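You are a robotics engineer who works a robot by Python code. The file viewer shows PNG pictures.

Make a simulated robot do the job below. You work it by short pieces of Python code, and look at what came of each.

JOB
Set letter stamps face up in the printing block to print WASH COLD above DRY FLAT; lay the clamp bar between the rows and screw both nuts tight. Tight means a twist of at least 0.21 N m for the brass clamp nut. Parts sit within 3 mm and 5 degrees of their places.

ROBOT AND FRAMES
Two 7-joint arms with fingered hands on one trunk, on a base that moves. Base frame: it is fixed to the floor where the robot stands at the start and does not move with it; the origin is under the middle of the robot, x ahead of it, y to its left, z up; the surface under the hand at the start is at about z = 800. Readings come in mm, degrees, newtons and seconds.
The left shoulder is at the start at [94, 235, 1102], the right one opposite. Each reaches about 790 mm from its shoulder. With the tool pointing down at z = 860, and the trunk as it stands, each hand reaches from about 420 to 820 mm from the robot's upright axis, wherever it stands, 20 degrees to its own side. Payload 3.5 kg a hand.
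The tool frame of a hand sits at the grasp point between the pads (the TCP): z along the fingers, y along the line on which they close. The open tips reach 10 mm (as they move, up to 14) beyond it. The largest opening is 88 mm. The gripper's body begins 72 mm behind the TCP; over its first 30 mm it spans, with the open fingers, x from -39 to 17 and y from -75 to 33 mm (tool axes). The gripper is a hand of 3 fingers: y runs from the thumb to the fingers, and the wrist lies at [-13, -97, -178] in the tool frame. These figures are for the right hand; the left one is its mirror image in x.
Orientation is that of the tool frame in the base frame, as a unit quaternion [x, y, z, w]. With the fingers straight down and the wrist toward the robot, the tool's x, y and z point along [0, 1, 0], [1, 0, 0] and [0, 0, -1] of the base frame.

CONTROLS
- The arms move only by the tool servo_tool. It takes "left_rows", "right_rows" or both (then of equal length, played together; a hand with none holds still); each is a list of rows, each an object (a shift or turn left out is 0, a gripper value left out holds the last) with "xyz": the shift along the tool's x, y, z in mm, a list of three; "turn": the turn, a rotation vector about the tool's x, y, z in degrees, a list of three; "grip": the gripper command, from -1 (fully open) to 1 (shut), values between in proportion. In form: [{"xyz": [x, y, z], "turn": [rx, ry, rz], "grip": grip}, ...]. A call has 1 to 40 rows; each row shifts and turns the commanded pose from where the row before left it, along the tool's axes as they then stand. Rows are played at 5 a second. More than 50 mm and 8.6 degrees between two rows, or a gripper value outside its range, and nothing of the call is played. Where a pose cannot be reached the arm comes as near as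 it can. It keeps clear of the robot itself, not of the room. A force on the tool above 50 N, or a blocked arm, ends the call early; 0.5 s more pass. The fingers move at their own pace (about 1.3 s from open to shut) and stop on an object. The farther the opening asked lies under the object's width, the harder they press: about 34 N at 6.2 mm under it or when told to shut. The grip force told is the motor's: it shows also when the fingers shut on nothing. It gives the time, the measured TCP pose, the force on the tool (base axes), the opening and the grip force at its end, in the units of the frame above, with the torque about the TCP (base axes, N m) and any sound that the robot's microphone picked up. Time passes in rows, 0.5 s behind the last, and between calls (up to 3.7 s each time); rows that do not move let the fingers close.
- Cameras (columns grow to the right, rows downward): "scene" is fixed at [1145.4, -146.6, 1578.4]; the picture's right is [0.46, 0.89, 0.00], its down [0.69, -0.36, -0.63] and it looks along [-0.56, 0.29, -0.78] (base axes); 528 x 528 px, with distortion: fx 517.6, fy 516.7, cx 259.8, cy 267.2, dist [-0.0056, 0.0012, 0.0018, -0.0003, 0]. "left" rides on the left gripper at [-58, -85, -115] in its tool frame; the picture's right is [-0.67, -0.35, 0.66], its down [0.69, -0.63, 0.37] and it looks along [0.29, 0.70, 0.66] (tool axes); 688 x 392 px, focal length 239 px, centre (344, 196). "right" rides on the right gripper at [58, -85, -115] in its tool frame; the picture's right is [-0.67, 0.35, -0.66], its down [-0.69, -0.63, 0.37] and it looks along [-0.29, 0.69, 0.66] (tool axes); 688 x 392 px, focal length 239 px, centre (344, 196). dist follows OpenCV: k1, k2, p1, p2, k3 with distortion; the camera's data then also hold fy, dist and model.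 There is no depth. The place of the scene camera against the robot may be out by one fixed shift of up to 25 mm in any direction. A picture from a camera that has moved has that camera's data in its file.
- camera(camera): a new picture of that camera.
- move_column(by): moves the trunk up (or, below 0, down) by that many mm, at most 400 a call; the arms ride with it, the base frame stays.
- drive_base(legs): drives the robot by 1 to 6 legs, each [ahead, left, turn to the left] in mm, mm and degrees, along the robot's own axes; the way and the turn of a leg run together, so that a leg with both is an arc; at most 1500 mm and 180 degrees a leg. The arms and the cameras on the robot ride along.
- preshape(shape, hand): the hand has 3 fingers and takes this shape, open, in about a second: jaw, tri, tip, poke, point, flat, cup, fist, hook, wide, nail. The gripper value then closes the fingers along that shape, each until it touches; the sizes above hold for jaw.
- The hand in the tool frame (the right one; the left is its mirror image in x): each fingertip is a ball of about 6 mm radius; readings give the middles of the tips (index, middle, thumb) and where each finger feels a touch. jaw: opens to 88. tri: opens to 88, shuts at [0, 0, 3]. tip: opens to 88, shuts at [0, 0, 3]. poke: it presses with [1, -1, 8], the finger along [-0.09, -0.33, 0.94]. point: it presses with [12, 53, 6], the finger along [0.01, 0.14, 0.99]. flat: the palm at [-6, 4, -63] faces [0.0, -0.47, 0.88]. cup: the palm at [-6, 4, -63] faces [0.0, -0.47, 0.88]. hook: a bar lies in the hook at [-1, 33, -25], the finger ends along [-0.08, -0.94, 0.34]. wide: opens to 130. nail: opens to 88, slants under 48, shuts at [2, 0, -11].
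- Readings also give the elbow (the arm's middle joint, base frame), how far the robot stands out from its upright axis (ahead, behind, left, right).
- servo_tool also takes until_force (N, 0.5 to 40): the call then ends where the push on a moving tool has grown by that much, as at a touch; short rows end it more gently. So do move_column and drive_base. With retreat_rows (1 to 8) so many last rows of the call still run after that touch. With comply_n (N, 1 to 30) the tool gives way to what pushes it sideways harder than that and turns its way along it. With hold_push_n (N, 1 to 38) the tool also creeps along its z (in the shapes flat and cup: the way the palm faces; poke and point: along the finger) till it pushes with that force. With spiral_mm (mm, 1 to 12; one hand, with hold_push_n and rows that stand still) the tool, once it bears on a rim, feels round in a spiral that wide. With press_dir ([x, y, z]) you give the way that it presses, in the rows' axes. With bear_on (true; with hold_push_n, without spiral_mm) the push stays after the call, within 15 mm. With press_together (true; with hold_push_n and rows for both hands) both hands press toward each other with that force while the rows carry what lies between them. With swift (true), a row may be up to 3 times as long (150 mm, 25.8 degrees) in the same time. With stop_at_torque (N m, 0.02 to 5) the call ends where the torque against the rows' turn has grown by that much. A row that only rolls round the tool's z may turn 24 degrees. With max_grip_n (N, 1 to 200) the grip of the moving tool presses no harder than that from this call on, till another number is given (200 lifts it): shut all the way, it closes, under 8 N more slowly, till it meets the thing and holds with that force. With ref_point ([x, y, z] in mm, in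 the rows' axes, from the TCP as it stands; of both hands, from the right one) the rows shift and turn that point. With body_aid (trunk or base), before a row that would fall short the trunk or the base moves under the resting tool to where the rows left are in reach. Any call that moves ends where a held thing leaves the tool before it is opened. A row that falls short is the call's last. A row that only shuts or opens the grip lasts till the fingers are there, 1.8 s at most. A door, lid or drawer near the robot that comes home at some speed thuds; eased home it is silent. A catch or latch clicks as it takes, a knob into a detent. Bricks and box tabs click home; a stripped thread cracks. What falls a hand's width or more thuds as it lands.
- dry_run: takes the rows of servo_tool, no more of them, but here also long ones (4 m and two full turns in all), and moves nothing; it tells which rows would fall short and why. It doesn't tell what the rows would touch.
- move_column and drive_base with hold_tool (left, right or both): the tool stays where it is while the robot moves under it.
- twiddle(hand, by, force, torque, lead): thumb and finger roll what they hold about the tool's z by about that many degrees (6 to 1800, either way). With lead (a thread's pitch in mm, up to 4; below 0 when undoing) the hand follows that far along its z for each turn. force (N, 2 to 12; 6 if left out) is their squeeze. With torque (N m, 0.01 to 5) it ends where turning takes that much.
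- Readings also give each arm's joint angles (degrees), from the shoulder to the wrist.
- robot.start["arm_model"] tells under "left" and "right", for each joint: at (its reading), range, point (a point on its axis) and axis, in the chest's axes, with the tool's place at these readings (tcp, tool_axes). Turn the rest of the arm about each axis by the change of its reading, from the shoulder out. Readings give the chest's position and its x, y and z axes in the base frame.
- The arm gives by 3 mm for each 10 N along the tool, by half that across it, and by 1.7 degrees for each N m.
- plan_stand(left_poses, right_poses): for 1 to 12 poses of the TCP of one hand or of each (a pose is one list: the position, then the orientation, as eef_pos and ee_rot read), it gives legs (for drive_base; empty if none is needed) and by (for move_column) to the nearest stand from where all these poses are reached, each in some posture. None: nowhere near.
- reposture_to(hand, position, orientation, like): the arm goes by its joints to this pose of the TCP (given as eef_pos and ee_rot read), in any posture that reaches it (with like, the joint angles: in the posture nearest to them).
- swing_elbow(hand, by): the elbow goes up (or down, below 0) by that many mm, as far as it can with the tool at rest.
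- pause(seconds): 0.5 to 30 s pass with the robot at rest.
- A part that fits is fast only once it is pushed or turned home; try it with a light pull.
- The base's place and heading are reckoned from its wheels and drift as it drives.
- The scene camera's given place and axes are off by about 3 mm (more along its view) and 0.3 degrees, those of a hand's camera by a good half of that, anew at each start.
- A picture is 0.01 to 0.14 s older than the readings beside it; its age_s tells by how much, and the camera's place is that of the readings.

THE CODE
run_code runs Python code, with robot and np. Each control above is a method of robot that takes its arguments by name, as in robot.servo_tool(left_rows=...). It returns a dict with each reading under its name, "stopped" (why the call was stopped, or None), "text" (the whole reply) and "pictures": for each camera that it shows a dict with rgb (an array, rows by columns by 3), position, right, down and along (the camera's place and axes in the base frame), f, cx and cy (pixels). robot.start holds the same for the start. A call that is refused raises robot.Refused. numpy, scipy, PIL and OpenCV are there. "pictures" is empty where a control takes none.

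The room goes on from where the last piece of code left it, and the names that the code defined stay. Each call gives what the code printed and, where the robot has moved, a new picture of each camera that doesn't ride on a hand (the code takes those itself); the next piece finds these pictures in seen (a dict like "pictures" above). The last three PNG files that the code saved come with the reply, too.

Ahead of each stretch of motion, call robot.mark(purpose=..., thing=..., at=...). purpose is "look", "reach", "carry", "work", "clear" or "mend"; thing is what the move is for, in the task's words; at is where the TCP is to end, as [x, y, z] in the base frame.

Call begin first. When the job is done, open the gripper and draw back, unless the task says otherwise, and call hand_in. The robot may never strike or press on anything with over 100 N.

Request:
begin()

```text
The code runs in /workdir/runs/start0.
clock: 0.0
left_eef_pos: [483.3, 284.1, 1134.1]
left_ee_rot: [0.707, 0.708, -0.001, 0.0]
left_wrist_force: [-0.2, -0.8, 0.6]
left_torque: [0.01, 0.01, 0.0]
left_width: 87.9
left_gripper_force: 0.1
left_shape: jaw
left_fingertips: [[-5.4, 48.5, 1.9], [9.0, 49.9, 3.7], [-0.3, -49.9, 1.4]]
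left_joint angles: [89.6, 88.9, -37.3, 115.3, 124.7, -112.9, 87.0]
left_elbow: [225.9, 500.4, 1182.0]
right_eef_pos: [474.0, -103.0, 1098.4]
right_ee_rot: [0.708, 0.707, -0.001, -0.001]
right_wrist_force: [0.2, 0.5, -0.4]
right_torque: [-0.02, -0.02, 0.02]
right_width: 87.4
right_gripper_force: 0.1
right_shape: jaw
right_fingertips: [[5.1, 48.8, 1.4], [-8.7, 49.9, 2.3], [-0.1, -49.9, 1.1]]
right_joint angles: [121.0, 65.8, -72.8, 119.6, -129.5, 106.5, -132.1]
right_elbow: [308.8, -392.9, 1249.0]
trunk travel left (down, up): [-175.0, 280.0]
robot x, y, heading: [2.0, -1.5, 0.0]
stands out: [548.0, 230.0, 564.0, 454.0]
chest position: [35.2, 0.2, 1095.6]
chest axes: [[0.9781, -0.0001, -0.2083], [0.0, 1.0, -0.0006], [0.2083, 0.0006, 0.9781]]
at 0 s; pictures: scene
```

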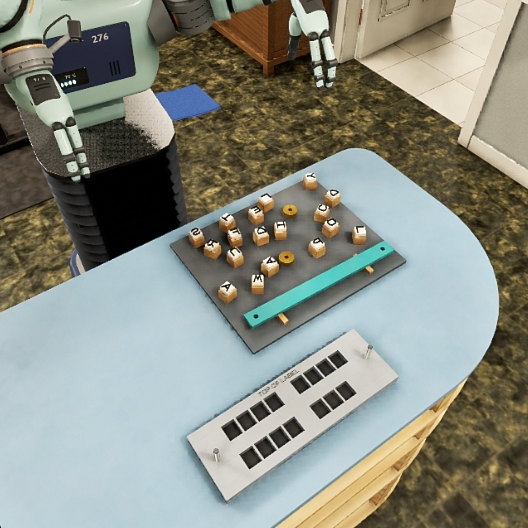

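```python
from PIL import Image
import cv2, os
print(robot.start.keys())
print(robot.start['arm_model'])
def save(p,name,scale=1,crop=None):
    im=Image.fromarray(p['rgb'] if isinstance(p,dict) else p)
    if crop: im=im.crop(crop)
    if scale!=1: im=im.resize((int(im.width*scale),int(im.height*scale)),Image.LANCZOS)
    im.save(name)
r=robot.camera(camera='scene'); print(r.keys()); S0=r['pictures']['scene']; print({k:v for k,v in S0.items() if k!='rgb'})
L0=robot.camera(camera='left')['pictures']['left']; R0=robot.camera(camera='right')['pictures']['right']
print({k:v for k,v in L0.items() if k!='rgb'})
print({k:v for k,v in R0.items() if k!='rgb'})
save(S0,'s.png',4,(160,150,420,370)); save(L0,'l.png',2); save(R0,'r.png',2)
```

```text
dict_keys(['stopped', 'text', 'clock', 'left_eef_pos', 'left_ee_rot', 'left_wrist_force', 'left_torque', 'left_width', 'left_gripper_force', 'left_shape', 'left_fingertips', 'left_joint angles', 'left_elbow', 'right_eef_pos', 'right_ee_rot', 'right_wrist_force', 'right_torque', 'right_width', 'right_gripper_force', 'right_shape', 'right_fingertips', 'right_joint angles', 'right_elbow', 'trunk travel left (down, up)', 'robot x, y, heading', 'stands out', 'chest position', 'chest axes', 'pictures', 'arm_model'])
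{'left': {'at': [89.58, 88.91, -37.34, 115.32, 124.73, -112.9, 86.96], 'range': [[-66.0, 170.0], [-23.0, 147.0], [-147.0, 147.0], [2.0, 144.0], [-164.0, 164.0], [-164.0, 164.0], [-172.0, 172.0]], 'point': [[36.0, 172.3, 0.7], [55.8, 233.8, 19.7], [84.1, 315.8, 45.0], [166.7, 495.2, 124.3], [217.7, 443.8, 187.3], [293.5, 295.3, 287.2], [335.1, 295.3, 251.2]], 'axis': [[0.0012, -0.9552, -0.2961], [0.004, -0.2961, 0.9551], [-0.3126, -0.9077, -0.2801], [0.7527, -0.0569, -0.6559], [-0.39, 0.7641, -0.5138], [-0.9439, -0.047, -0.327], [-0.7565, -0.0007, 0.654]], 'slides': [False, False, False, False, False, False, False], 'tcp': [425.7, 282.7, 133.7], 'tool_axes': [[-0.0011, 1.0, -0.0002], [0.9776, 0.0011, 0.2106], [0.2106, 0.0001, -0.9776]]}, 'right': {'at': [120.98, 65.81, -72.81, 119.64, -129.52, 106.54, -132.1], 'range': [[-66.0, 170.0], [-23.0, 147.0], [-147.0, 147.0], [2.0, 144.0], [-164.0, 164.0], [-164.0, 164.0], [-172.0, 172.0]], 'point': [[36.0, -173.7, 0.5], [53.0, -232.2, 29.4], [104.1, -287.9, 78.9], [236.5, -395.1, 206.3], [268.3, -308.9, 233.7], [291.9, -116.6, 250.3], [333.5, -116.6, 214.3]], 'axis': [[-0.0009, -0.9555, 0.2949], [0.5176, -0.2528, -0.8174], [0.565, -0.6165, 0.5484], [-0.6844, 0.0211, 0.7288], [0.1211, 0.989, 0.0851], [-0.0425, 0.5809, -0.8129], [0.7562, 0.0008, -0.6543]], 'slides': [False, False, False, False, False, False, False], 'tcp': [423.9, -103.8, 96.8], 'tool_axes': [[-0.0007, 1.0, 0.0005], [0.9777, 0.0005, 0.2102], [0.2102, 0.0006, -0.9777]]}}
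dict_keys(['stopped', 'text', 'taken', 'pictures'])
{'position': array([1145.4, -146.6, 1578.4]), 'right': array([0.4605, 0.8877, 0.    ]), 'down': array([ 0.6905, -0.3582, -0.6284]), 'along': array([-0.5578,  0.2894, -0.7779]), 'f': 517.6, 'cx': 259.8, 'cy': 267.2, 'fy': 516.7, 'dist': array([-0.0056,  0.0012,  0.0018, -0.0003,  0.    ]), 'model': 'radial', 'age_s': 0.082}
{'position': array([ 399.6,  224.9, 1248.9]), 'right': array([-0.3477, -0.6716, -0.6544]), 'down': array([-0.6318,  0.6835, -0.3656]), 'along': array([ 0.6928,  0.2863, -0.662 ]), 'f': 238.7, 'cx': 344.0, 'cy': 196.0, 'age_s': 0.032}
{'position': array([ 389.9,  -44. , 1214.8]), 'right': array([ 0.3504, -0.669 ,  0.6555]), 'down': array([-0.6294, -0.6864, -0.3642]), 'along': array([ 0.6936, -0.2849, -0.6617]), 'f': 238.7, 'cx': 344.0, 'cy': 196.0, 'age_s': 0.031}
at 0 s; pictures: s.png, l.png, r.png
```

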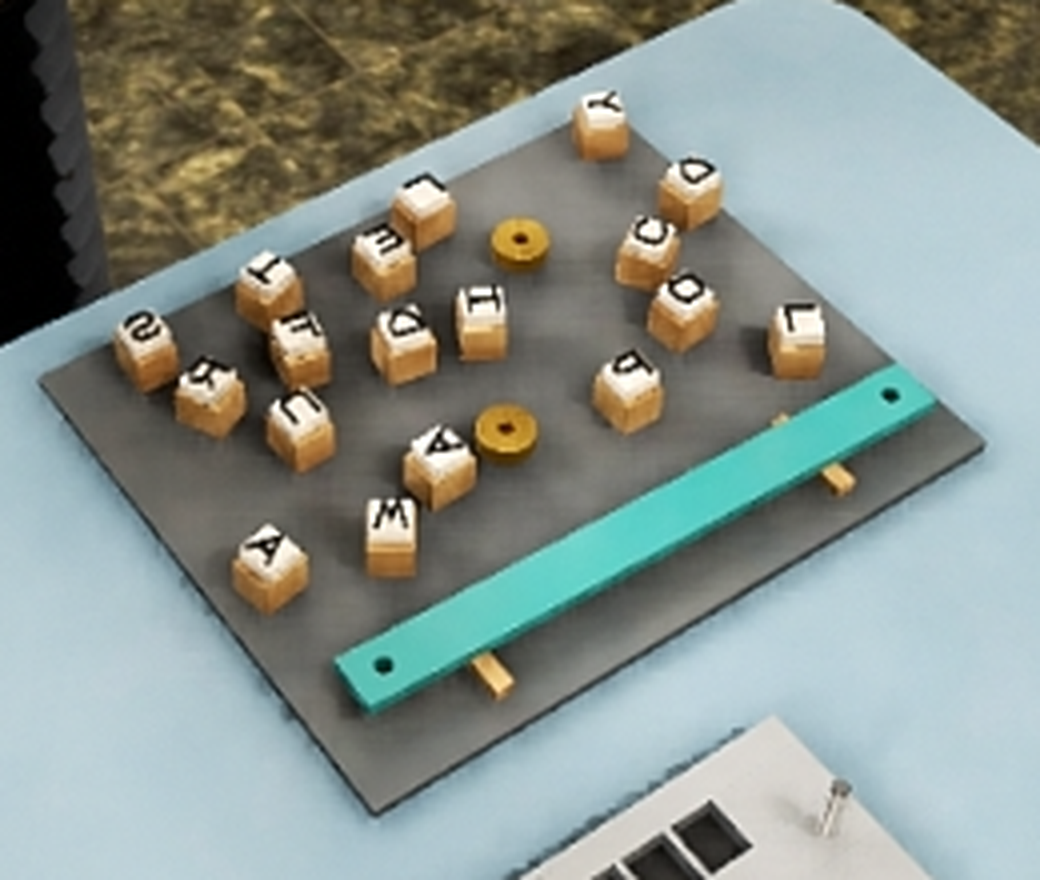

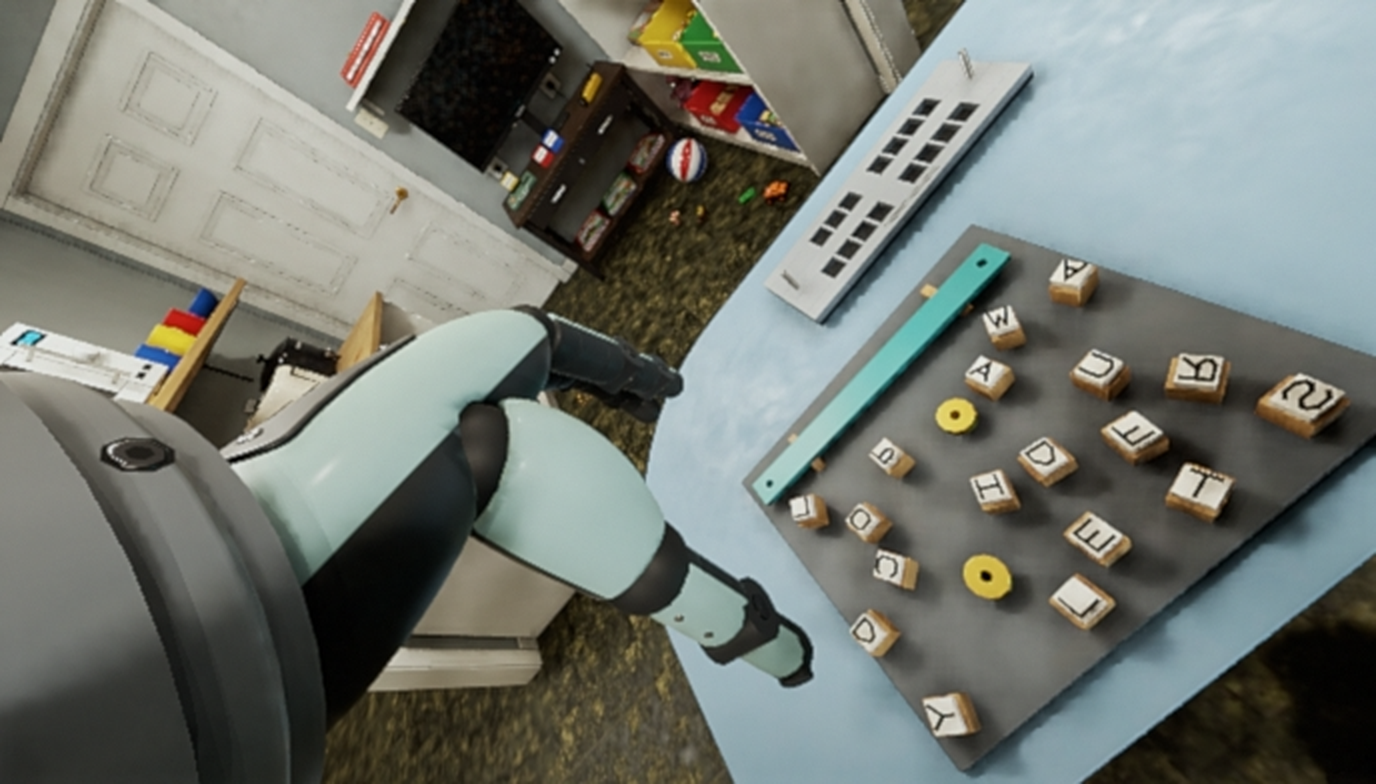

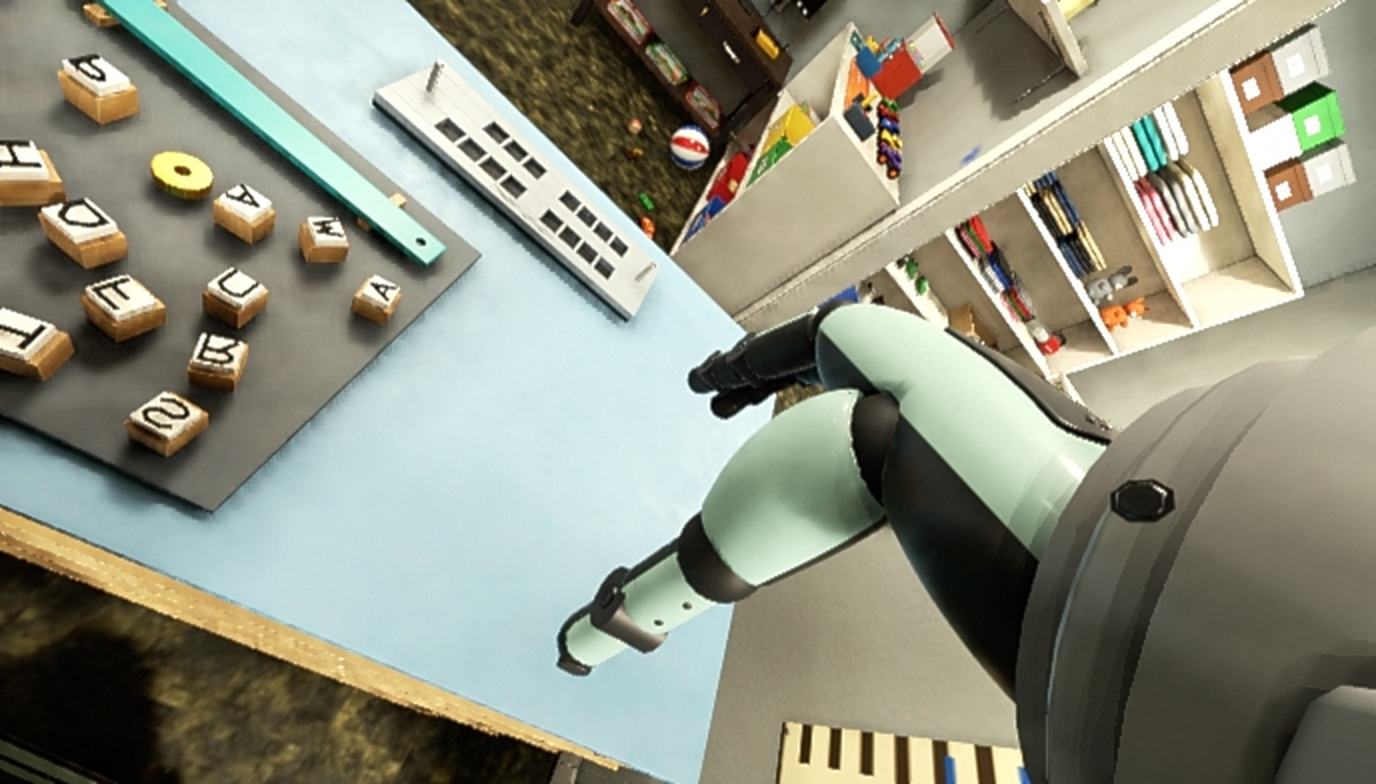

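```python
def proj(c,P):
    P=np.asarray(P,float); d=P-np.asarray(c['position'])
    x=d@np.asarray(c['right']); y=d@np.asarray(c['down']); z=d@np.asarray(c['along'])
    x=x/z; y=y/z
    if 'dist' in c:
        k1,k2,p1,p2,k3=c['dist']; r2=x*x+y*y; rad=1+k1*r2+k2*r2*r2+k3*r2**3
        x,y=x*rad+2*p1*x*y+p2*(r2+2*x*x), y*rad+p1*(r2+2*y*y)+2*p2*x*y
    return np.stack([c['f']*x+c['cx'], c.get('fy',c['f'])*y+c['cy']],-1)
def ray(c,uv):
    uv=np.asarray(uv,float)
    x=(uv[...,0]-c['cx'])/c['f']; y=(uv[...,1]-c['cy'])/c.get('fy',c['f'])
    if 'dist' in c:
        x0,y0=x.copy(),y.copy(); k1,k2,p1,p2,k3=c['dist']
        for _ in range(6):
            r2=x*x+y*y; rad=1+k1*r2+k2*r2*r2+k3*r2**3
            x,y=(x0-2*p1*x*y-p2*(r2+2*x*x))/rad,(y0-p1*(r2+2*y*y)-2*p2*x*y)/rad
    d=x[...,None]*np.asarray(c['right'])+y[...,None]*np.asarray(c['down'])+np.asarray(c['along'])
    return d/np.linalg.norm(d,axis=-1,keepdims=True)
def hit(c,uv,z):
    d=ray(c,uv); p=np.asarray(c['position']); t=(z-p[2])/d[...,2]
    return p+d*np.asarray(t)[...,None]
def tri(obs):
    A=np.zeros((3,3)); b=np.zeros(3)
    for c,uv in obs:
        d=ray(c,uv); M=np.eye(3)-np.outer(d,d); A+=M; b+=M@np.asarray(c['position'])
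    P=np.linalg.solve(A,b)
    return P,[np.round(proj(c,P)-np.asarray(uv),2) for c,uv in obs]
def ortho(c,z,xr,yr,s=4,grid=0,interp=cv2.INTER_CUBIC):
    # image up = +x, image left = +y
    xs=xr[1]-(np.arange(int((xr[1]-xr[0])*s))+.5)/s; ys=yr[1]-(np.arange(int((yr[1]-yr[0])*s))+.5)/s
    X,Y=np.meshgrid(xs,ys,indexing='ij'); P=np.stack([X,Y,np.full_like(X,z)],-1)
    uv=proj(c,P).astype(np.float32)
    im=cv2.remap(c['rgb'],uv[...,0],uv[...,1],interp)
    if grid:
        im=im.copy()
        for x in range(int(np.ceil(xr[0]/grid)*grid),int(xr[1]),grid):
            r=int((xr[1]-x)*s); cv2.line(im,(0,r),(12,r),(255,0,0),1); cv2.putText(im,str(x),(14,r+4),0,0.4,(255,0,0),1)
        for y in range(int(np.ceil(yr[0]/grid)*grid),int(yr[1]),grid):
            r=int((yr[1]-y)*s); cv2.line(im,(r,0),(r,12),(255,0,0),1); cv2.putText(im,str(y),(r-12,24),0,0.4,(255,0,0),1)
    return im
# corners of mat
for nm,s,l,r in [('mat far right',(160+374/4,150+815/4),(972/2,225/2),(480/2,257/2)),('nut1',(160+506/4,150+428/4),(956/2,414/2),(181/2,172/2)),('bar hole R',(160+383/4,150+665/4),(981/2,262/2),(422/2,241/2)),('A',(160+268/4,150+548/4),(1073/2,270/2),(379/2,290/2))]:
    o=np.array([.5,.5])
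    print(nm,tri([(L0,l-o),(R0,r-o)]),tri([(S0,s-o),(L0,l-o),(R0,r-o)]))
save(ortho(S0,825,(350,660),(-40,360),3,20),'s.png'); save(ortho(L0,825,(350,660),(-40,360),3,20),'l.png'); save(S0,'r.png',5,(175,315,410,510))
```

```text
mat far right (array([740.95021488,  55.01598013, 803.91862689]), [array([0.31, 0.33]), array([ 0.35, -0.24])]) (array([746.85175899,  51.92349438, 795.98955702]), [array([ 2.54, -1.45]), array([0.4 , 0.34]), array([1.98, 1.78])])
nut1 (array([591.1931026 , 200.77330739, 823.50749278]), [array([0.05, 0.04]), array([0.12, 0.01])]) (array([595.09421906, 200.23291475, 814.75665826]), [array([ 1.95, -1.86]), array([0.09, 0.03]), array([3.79, 3.62])])
bar hole R (array([687.67730236,  87.40789346, 825.23733977]), [array([-0.07, -0.09]), array([-0.1,  0.1])]) (array([692.65555039,  84.57323422, 817.51012371]), [array([ 2.69, -1.63]), array([ 0.2 , -0.16]), array([1.99, 2.62])])
A (array([612.36862563,  65.65970873, 843.22477519]), [array([0.34, 0.3 ]), array([ 0.38, -0.24])]) (array([619.1984279 ,  62.64072724, 830.94090872]), [array([ 1.99, -1.94]), array([-0.89,  1.05]), array([3.66, 3.02])])
at 0 s; pictures: s.png, l.png, r.png
```

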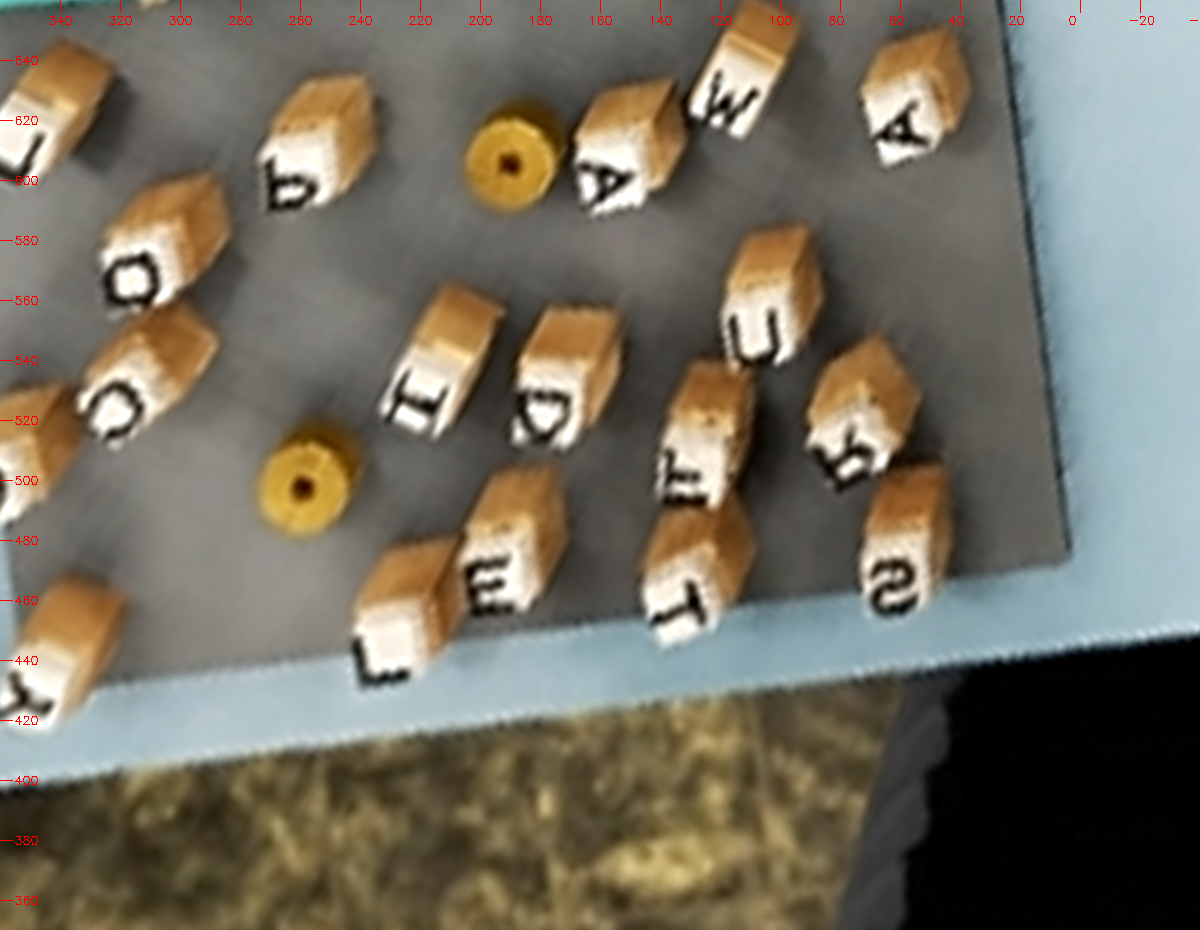

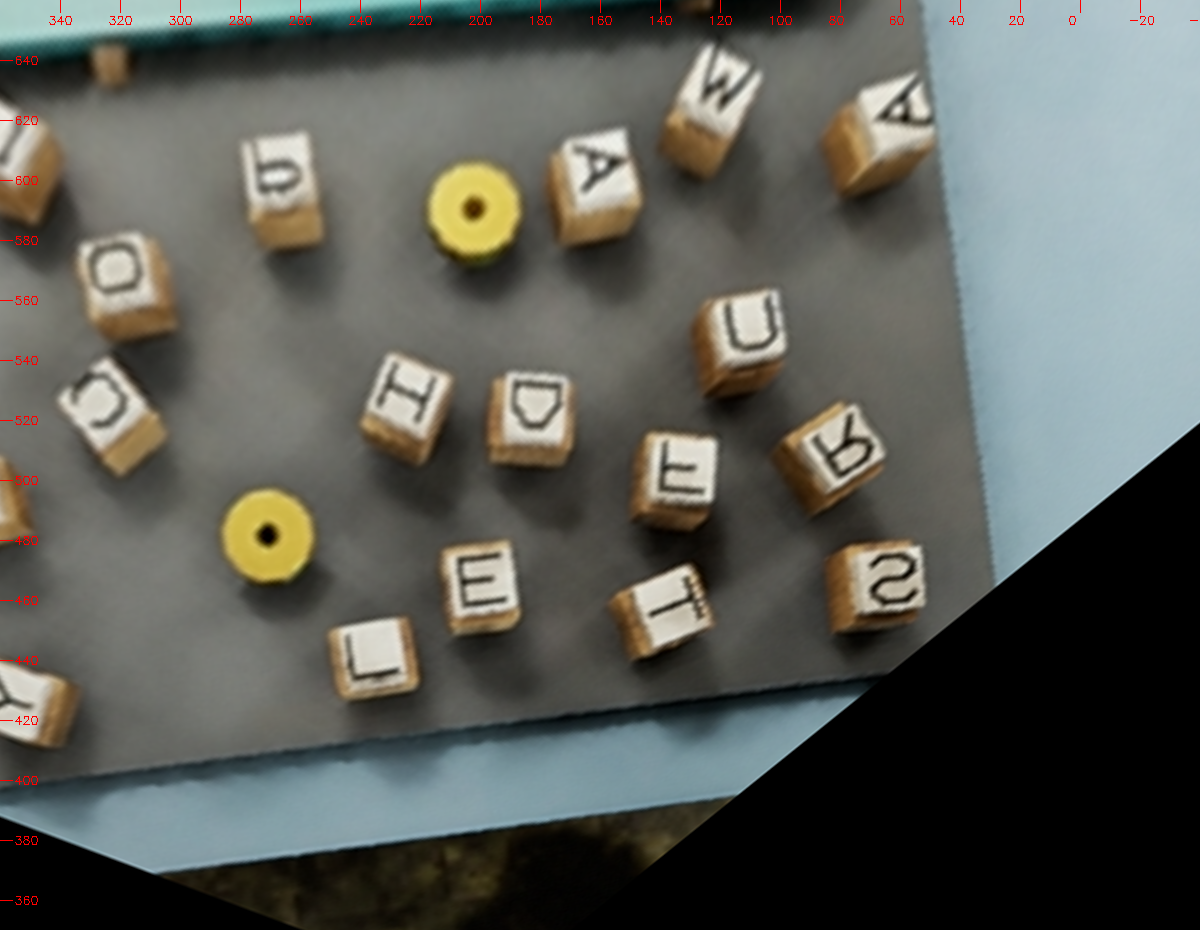

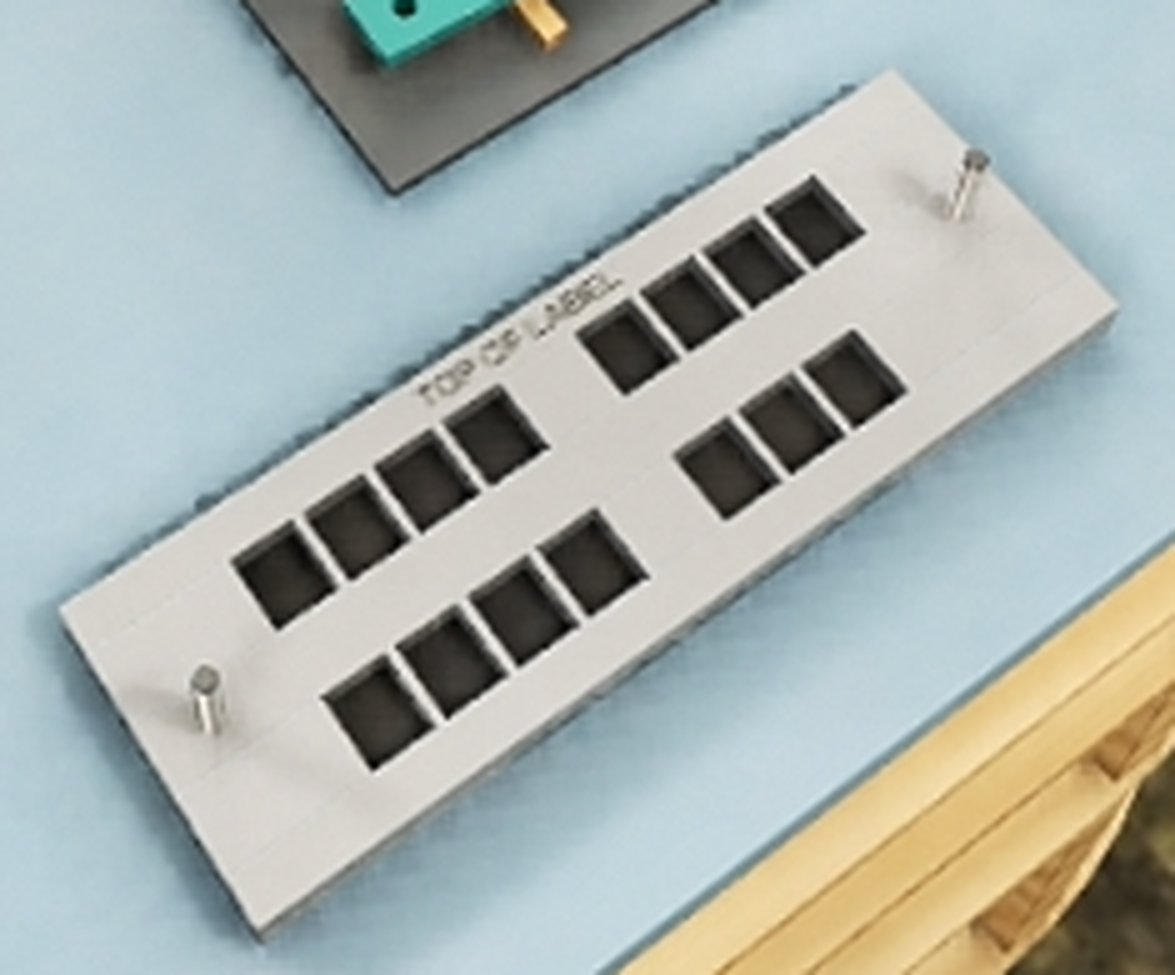

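```python
save(ortho(L0,840,(390,660),(40,400),4,20),'l.png'); save(ortho(R0,840,(390,660),(20,300),4,20),'r.png'); save(L0,'s.png',4,(360,100,688,392))
```

```text
at 0 s; pictures: l.png, r.png, s.png
```

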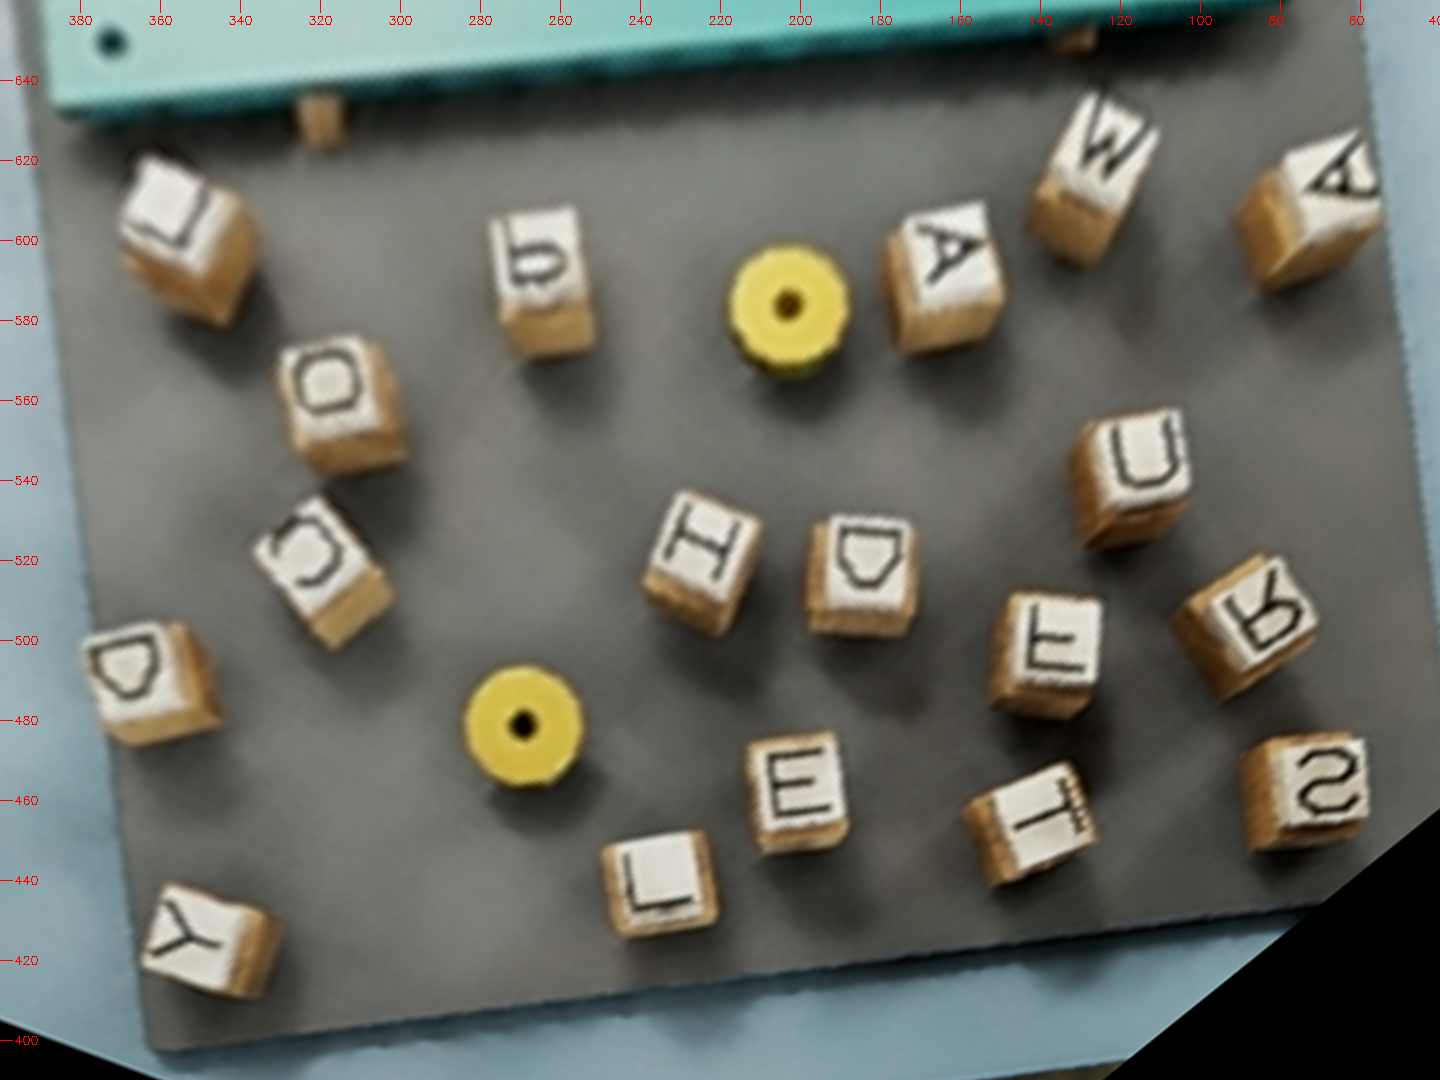

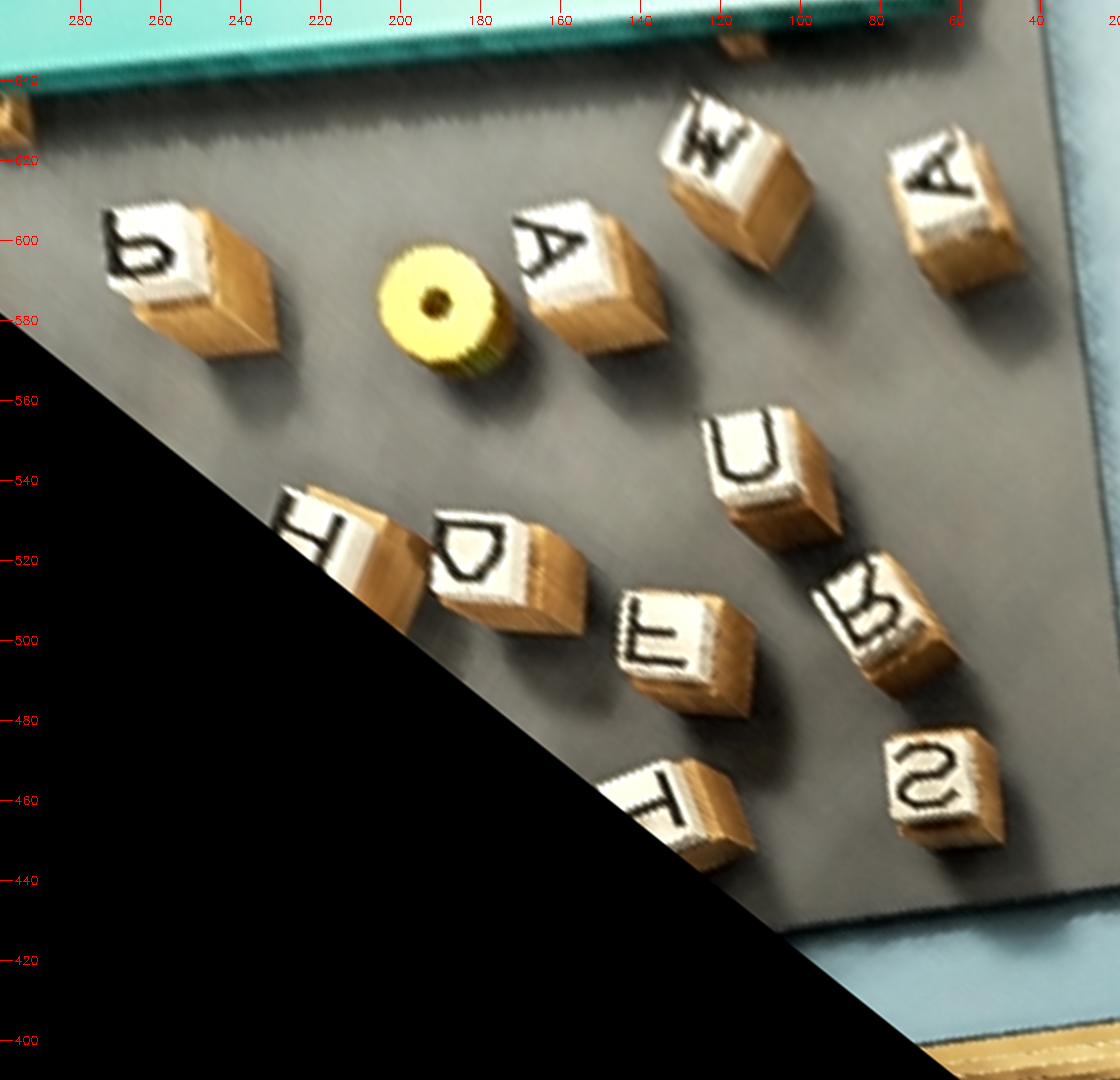

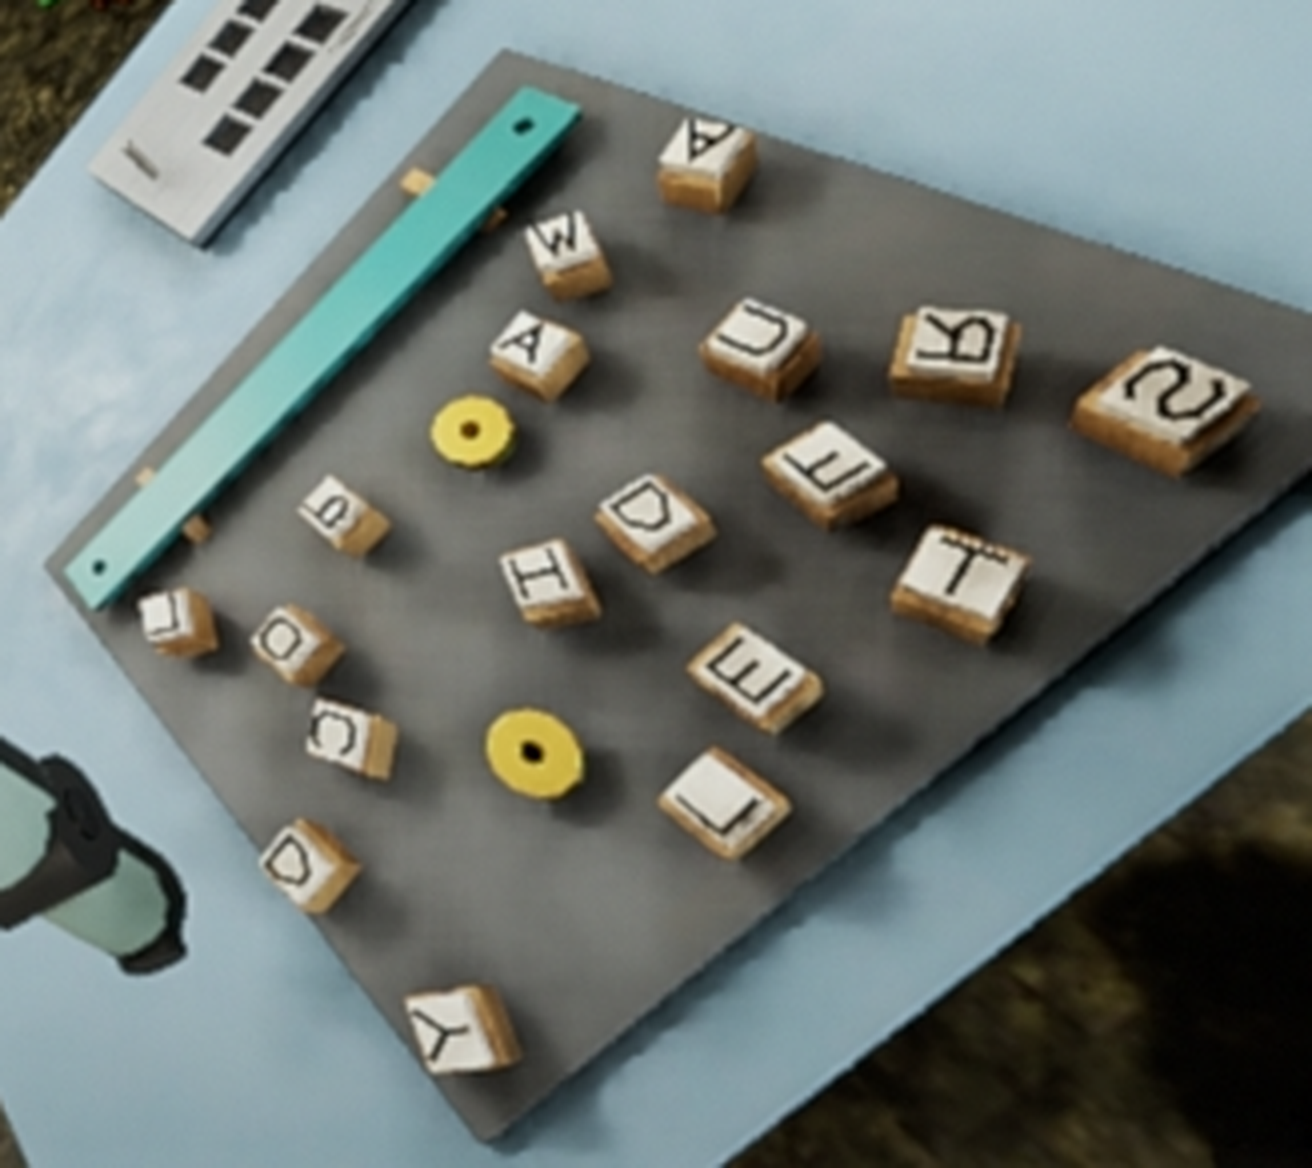

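```python
save(ortho(L0,816,(740,950),(20,440),3,20),'l.png'); save(ortho(R0,816,(740,950),(20,440),3,20),'r.png'); save(ortho(S0,816,(740,950),(20,440),3,20),'s.png')
```

```text
at 0 s; pictures: l.png, r.png, s.png
```

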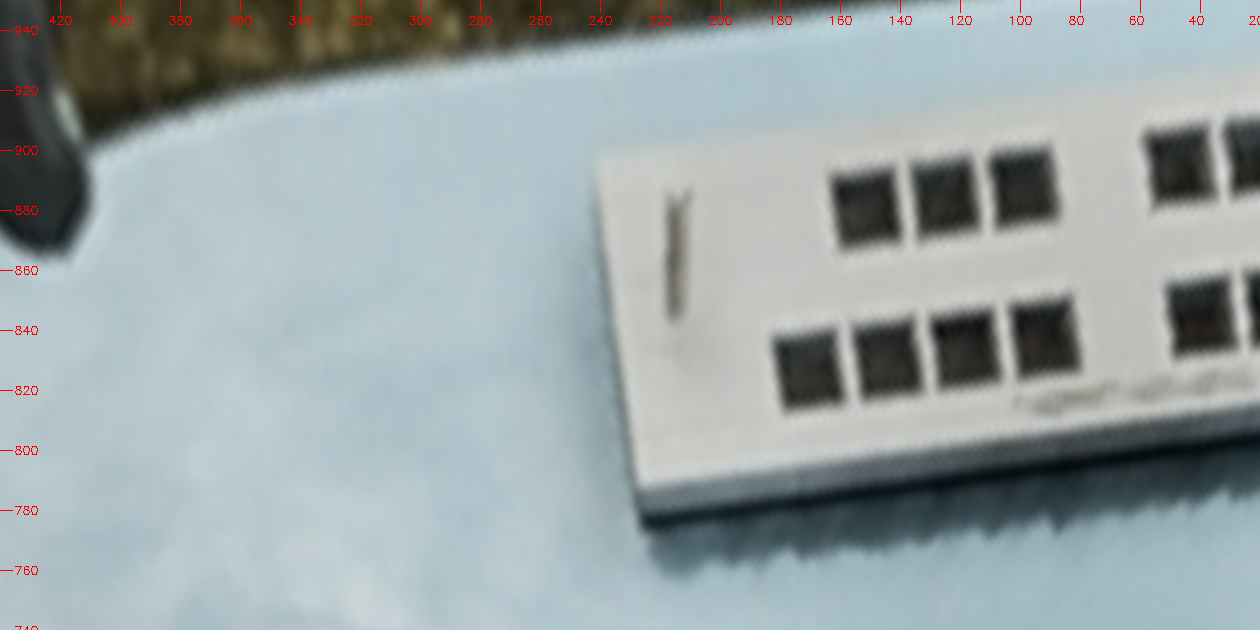

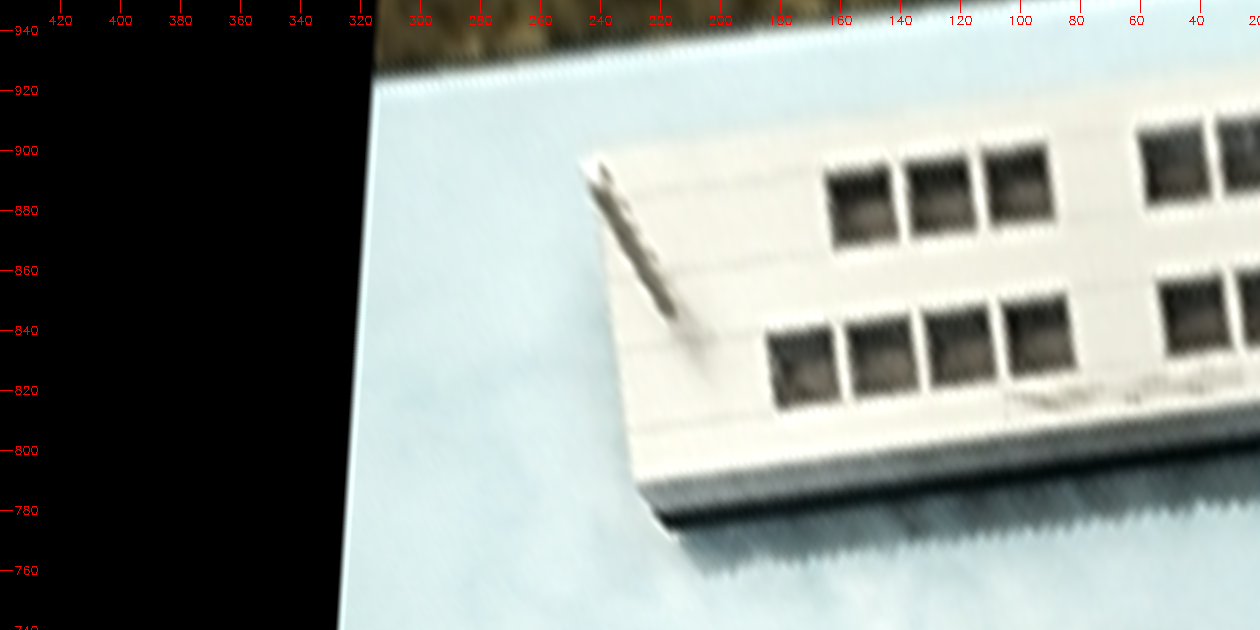

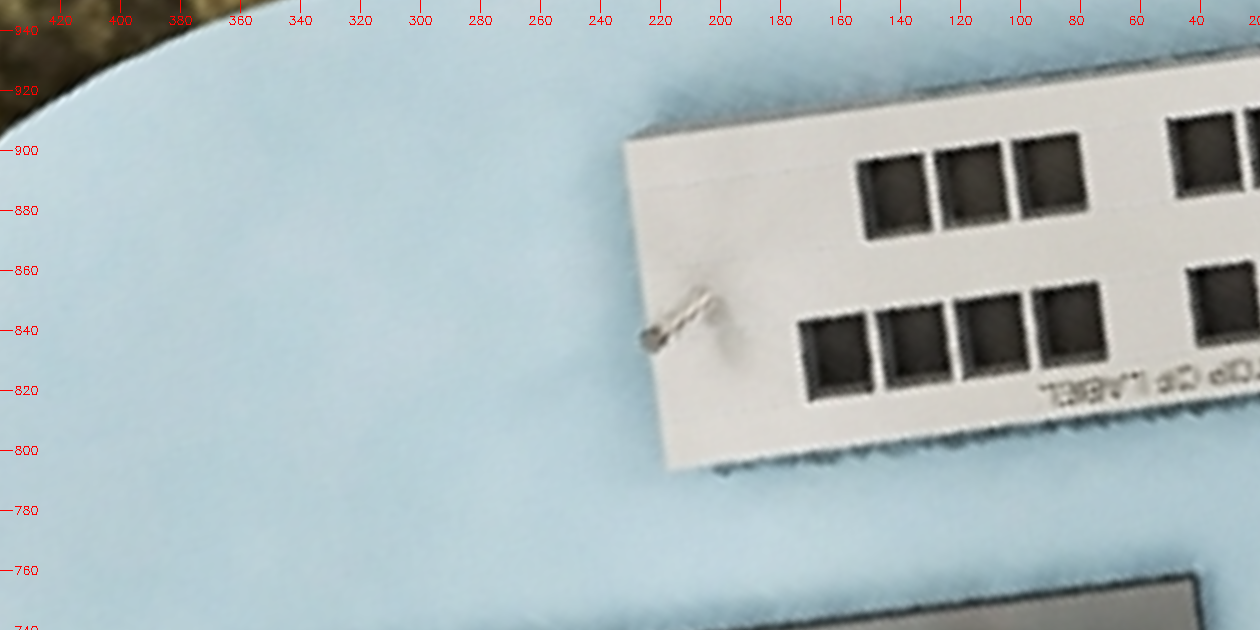

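```python
save(ortho(S0,816,(780,960),(-130,250),4,20),'s.png')
save(S0,'r.png',2)
from scipy.spatial.transform import Rotation as Rot
AM=robot.start['arm_model']
def fk_chest(h,q,allp=False):
    m=AM[h]; R=np.eye(3); t=np.zeros(3); pts=[]; axs=[]
    for i in range(7):
        p=np.array(m['point'][i]); a=np.array(m['axis'][i]); a=a/np.linalg.norm(a)
        pts.append(R@p+t); axs.append(R@a)
        Ri=Rot.from_rotvec(a*np.radians(q[i]-m['at'][i])).as_matrix()
        t=R@(p-Ri@p)+t; R=R@Ri
    P=R@np.array(m['tcp'])+t; A=R@np.array(m['tool_axes']).T
    return (P,A,np.array(pts),np.array(axs)) if allp else (P,A)
st=robot.start
C0=np.array(st['chest position']); CA=np.array(st['chest axes'])
for h in ['left','right']:
    P,A,pts,axs=fk_chest(h,st[h+'_joint angles'],True)
    print(h,C0+CA.T@P, np.round(CA.T@A,3)); print(np.round(C0+pts@CA,1)); print(np.round(axs@CA,2))
def yawq(psi):
    # tool y along base direction psi (deg), z down
    c,s=np.cos(np.radians(psi)),np.sin(np.radians(psi))
    y=np.array([c,s,0]); z=np.array([0,0,-1.]); x=np.cross(y,z)
    return Rot.from_matrix(np.stack([x,y,z],1))
print(yawq(0).as_quat())
for h in ['left','right']:
  for pos in [(830,170,835),(885,150,835),(910,-40,835),(430,350,835),(460,65,835)]:
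    r=robot.plan_stand(**{h+'_poses':[list(pos)+list(yawq(6).as_quat())]}); print(h,pos,r['text'])
```

```text
left [ 479.55579206  282.89660338 1137.95381606] [[-0.002  1.     0.004]
 [ 1.     0.002 -0.001]
 [-0.001  0.004 -1.   ]]
[[  70.6  172.5 1088.7]
 [  93.9  234.  1103.1]
 [ 126.8  316.  1121.9]
 [ 224.2  495.4 1182.2]
 [ 287.1  444.1 1233.3]
 [ 382.   295.7 1315.5]
 [ 415.2  295.6 1271.7]]
[[-0.06 -0.96 -0.29]
 [ 0.2  -0.3   0.93]
 [-0.36 -0.91 -0.21]
 [ 0.6  -0.06 -0.8 ]
 [-0.49  0.76 -0.42]
 [-0.99 -0.05 -0.12]
 [-0.6  -0.    0.8 ]]
right [ 470.11897211 -103.40950467 1102.32598615] [[-0.001  1.     0.002]
 [ 1.     0.001  0.001]
 [ 0.001  0.002 -1.   ]]
[[  70.5 -173.5 1088.7]
 [  93.2 -232.  1113.5]
 [ 153.5 -287.6 1151.3]
 [ 309.5 -394.7 1248.4]
 [ 346.3 -308.5 1268.6]
 [ 372.9 -116.2 1279.9]
 [ 406.1 -116.2 1236.1]]
[[ 0.06 -0.96  0.29]
 [ 0.34 -0.25 -0.91]
 [ 0.67 -0.62  0.42]
 [-0.52  0.02  0.86]
 [ 0.14  0.99  0.06]
 [-0.21  0.58 -0.79]
 [ 0.6   0.   -0.8 ]]
[0.70710678 0.70710678 0.         0.        ]
left (830, 170, 835) legs: [[75.0, 0.0, 0.0], [0.0, 0.0, -15.0]]
by: -100.0
left (885, 150, 835) legs: [[75.0, 0.0, 0.0], [0.0, 0.0, -30.0]]
by: -100.0
left (910, -40, 835) legs: [[75.0, 0.0, 0.0], [0.0, 0.0, -60.0]]
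by: -100.0
left (430, 350, 835) legs: []
by: 0.0
left (460, 65, 835) legs: []
by: 0.0
right (830, 170, 835) legs: [[75.0, 75.0, 0.0], [0.0, 0.0, 30.0]]
by: -100.0
right (885, 150, 835) legs: [[75.0, 0.0, 0.0], [0.0, 0.0, 60.0]]
by: -100.0
right (910, -40, 835) legs: [[75.0, 0.0, 0.0], [0.0, 0.0, 60.0]]
by: -100.0
right (430, 350, 835) legs: [[75.0, 150.0, 0.0]]
by: 0.0
right (460, 65, 835) legs: []
by: 0.0
at 0 s; pictures: scene, s.png, r.png
```

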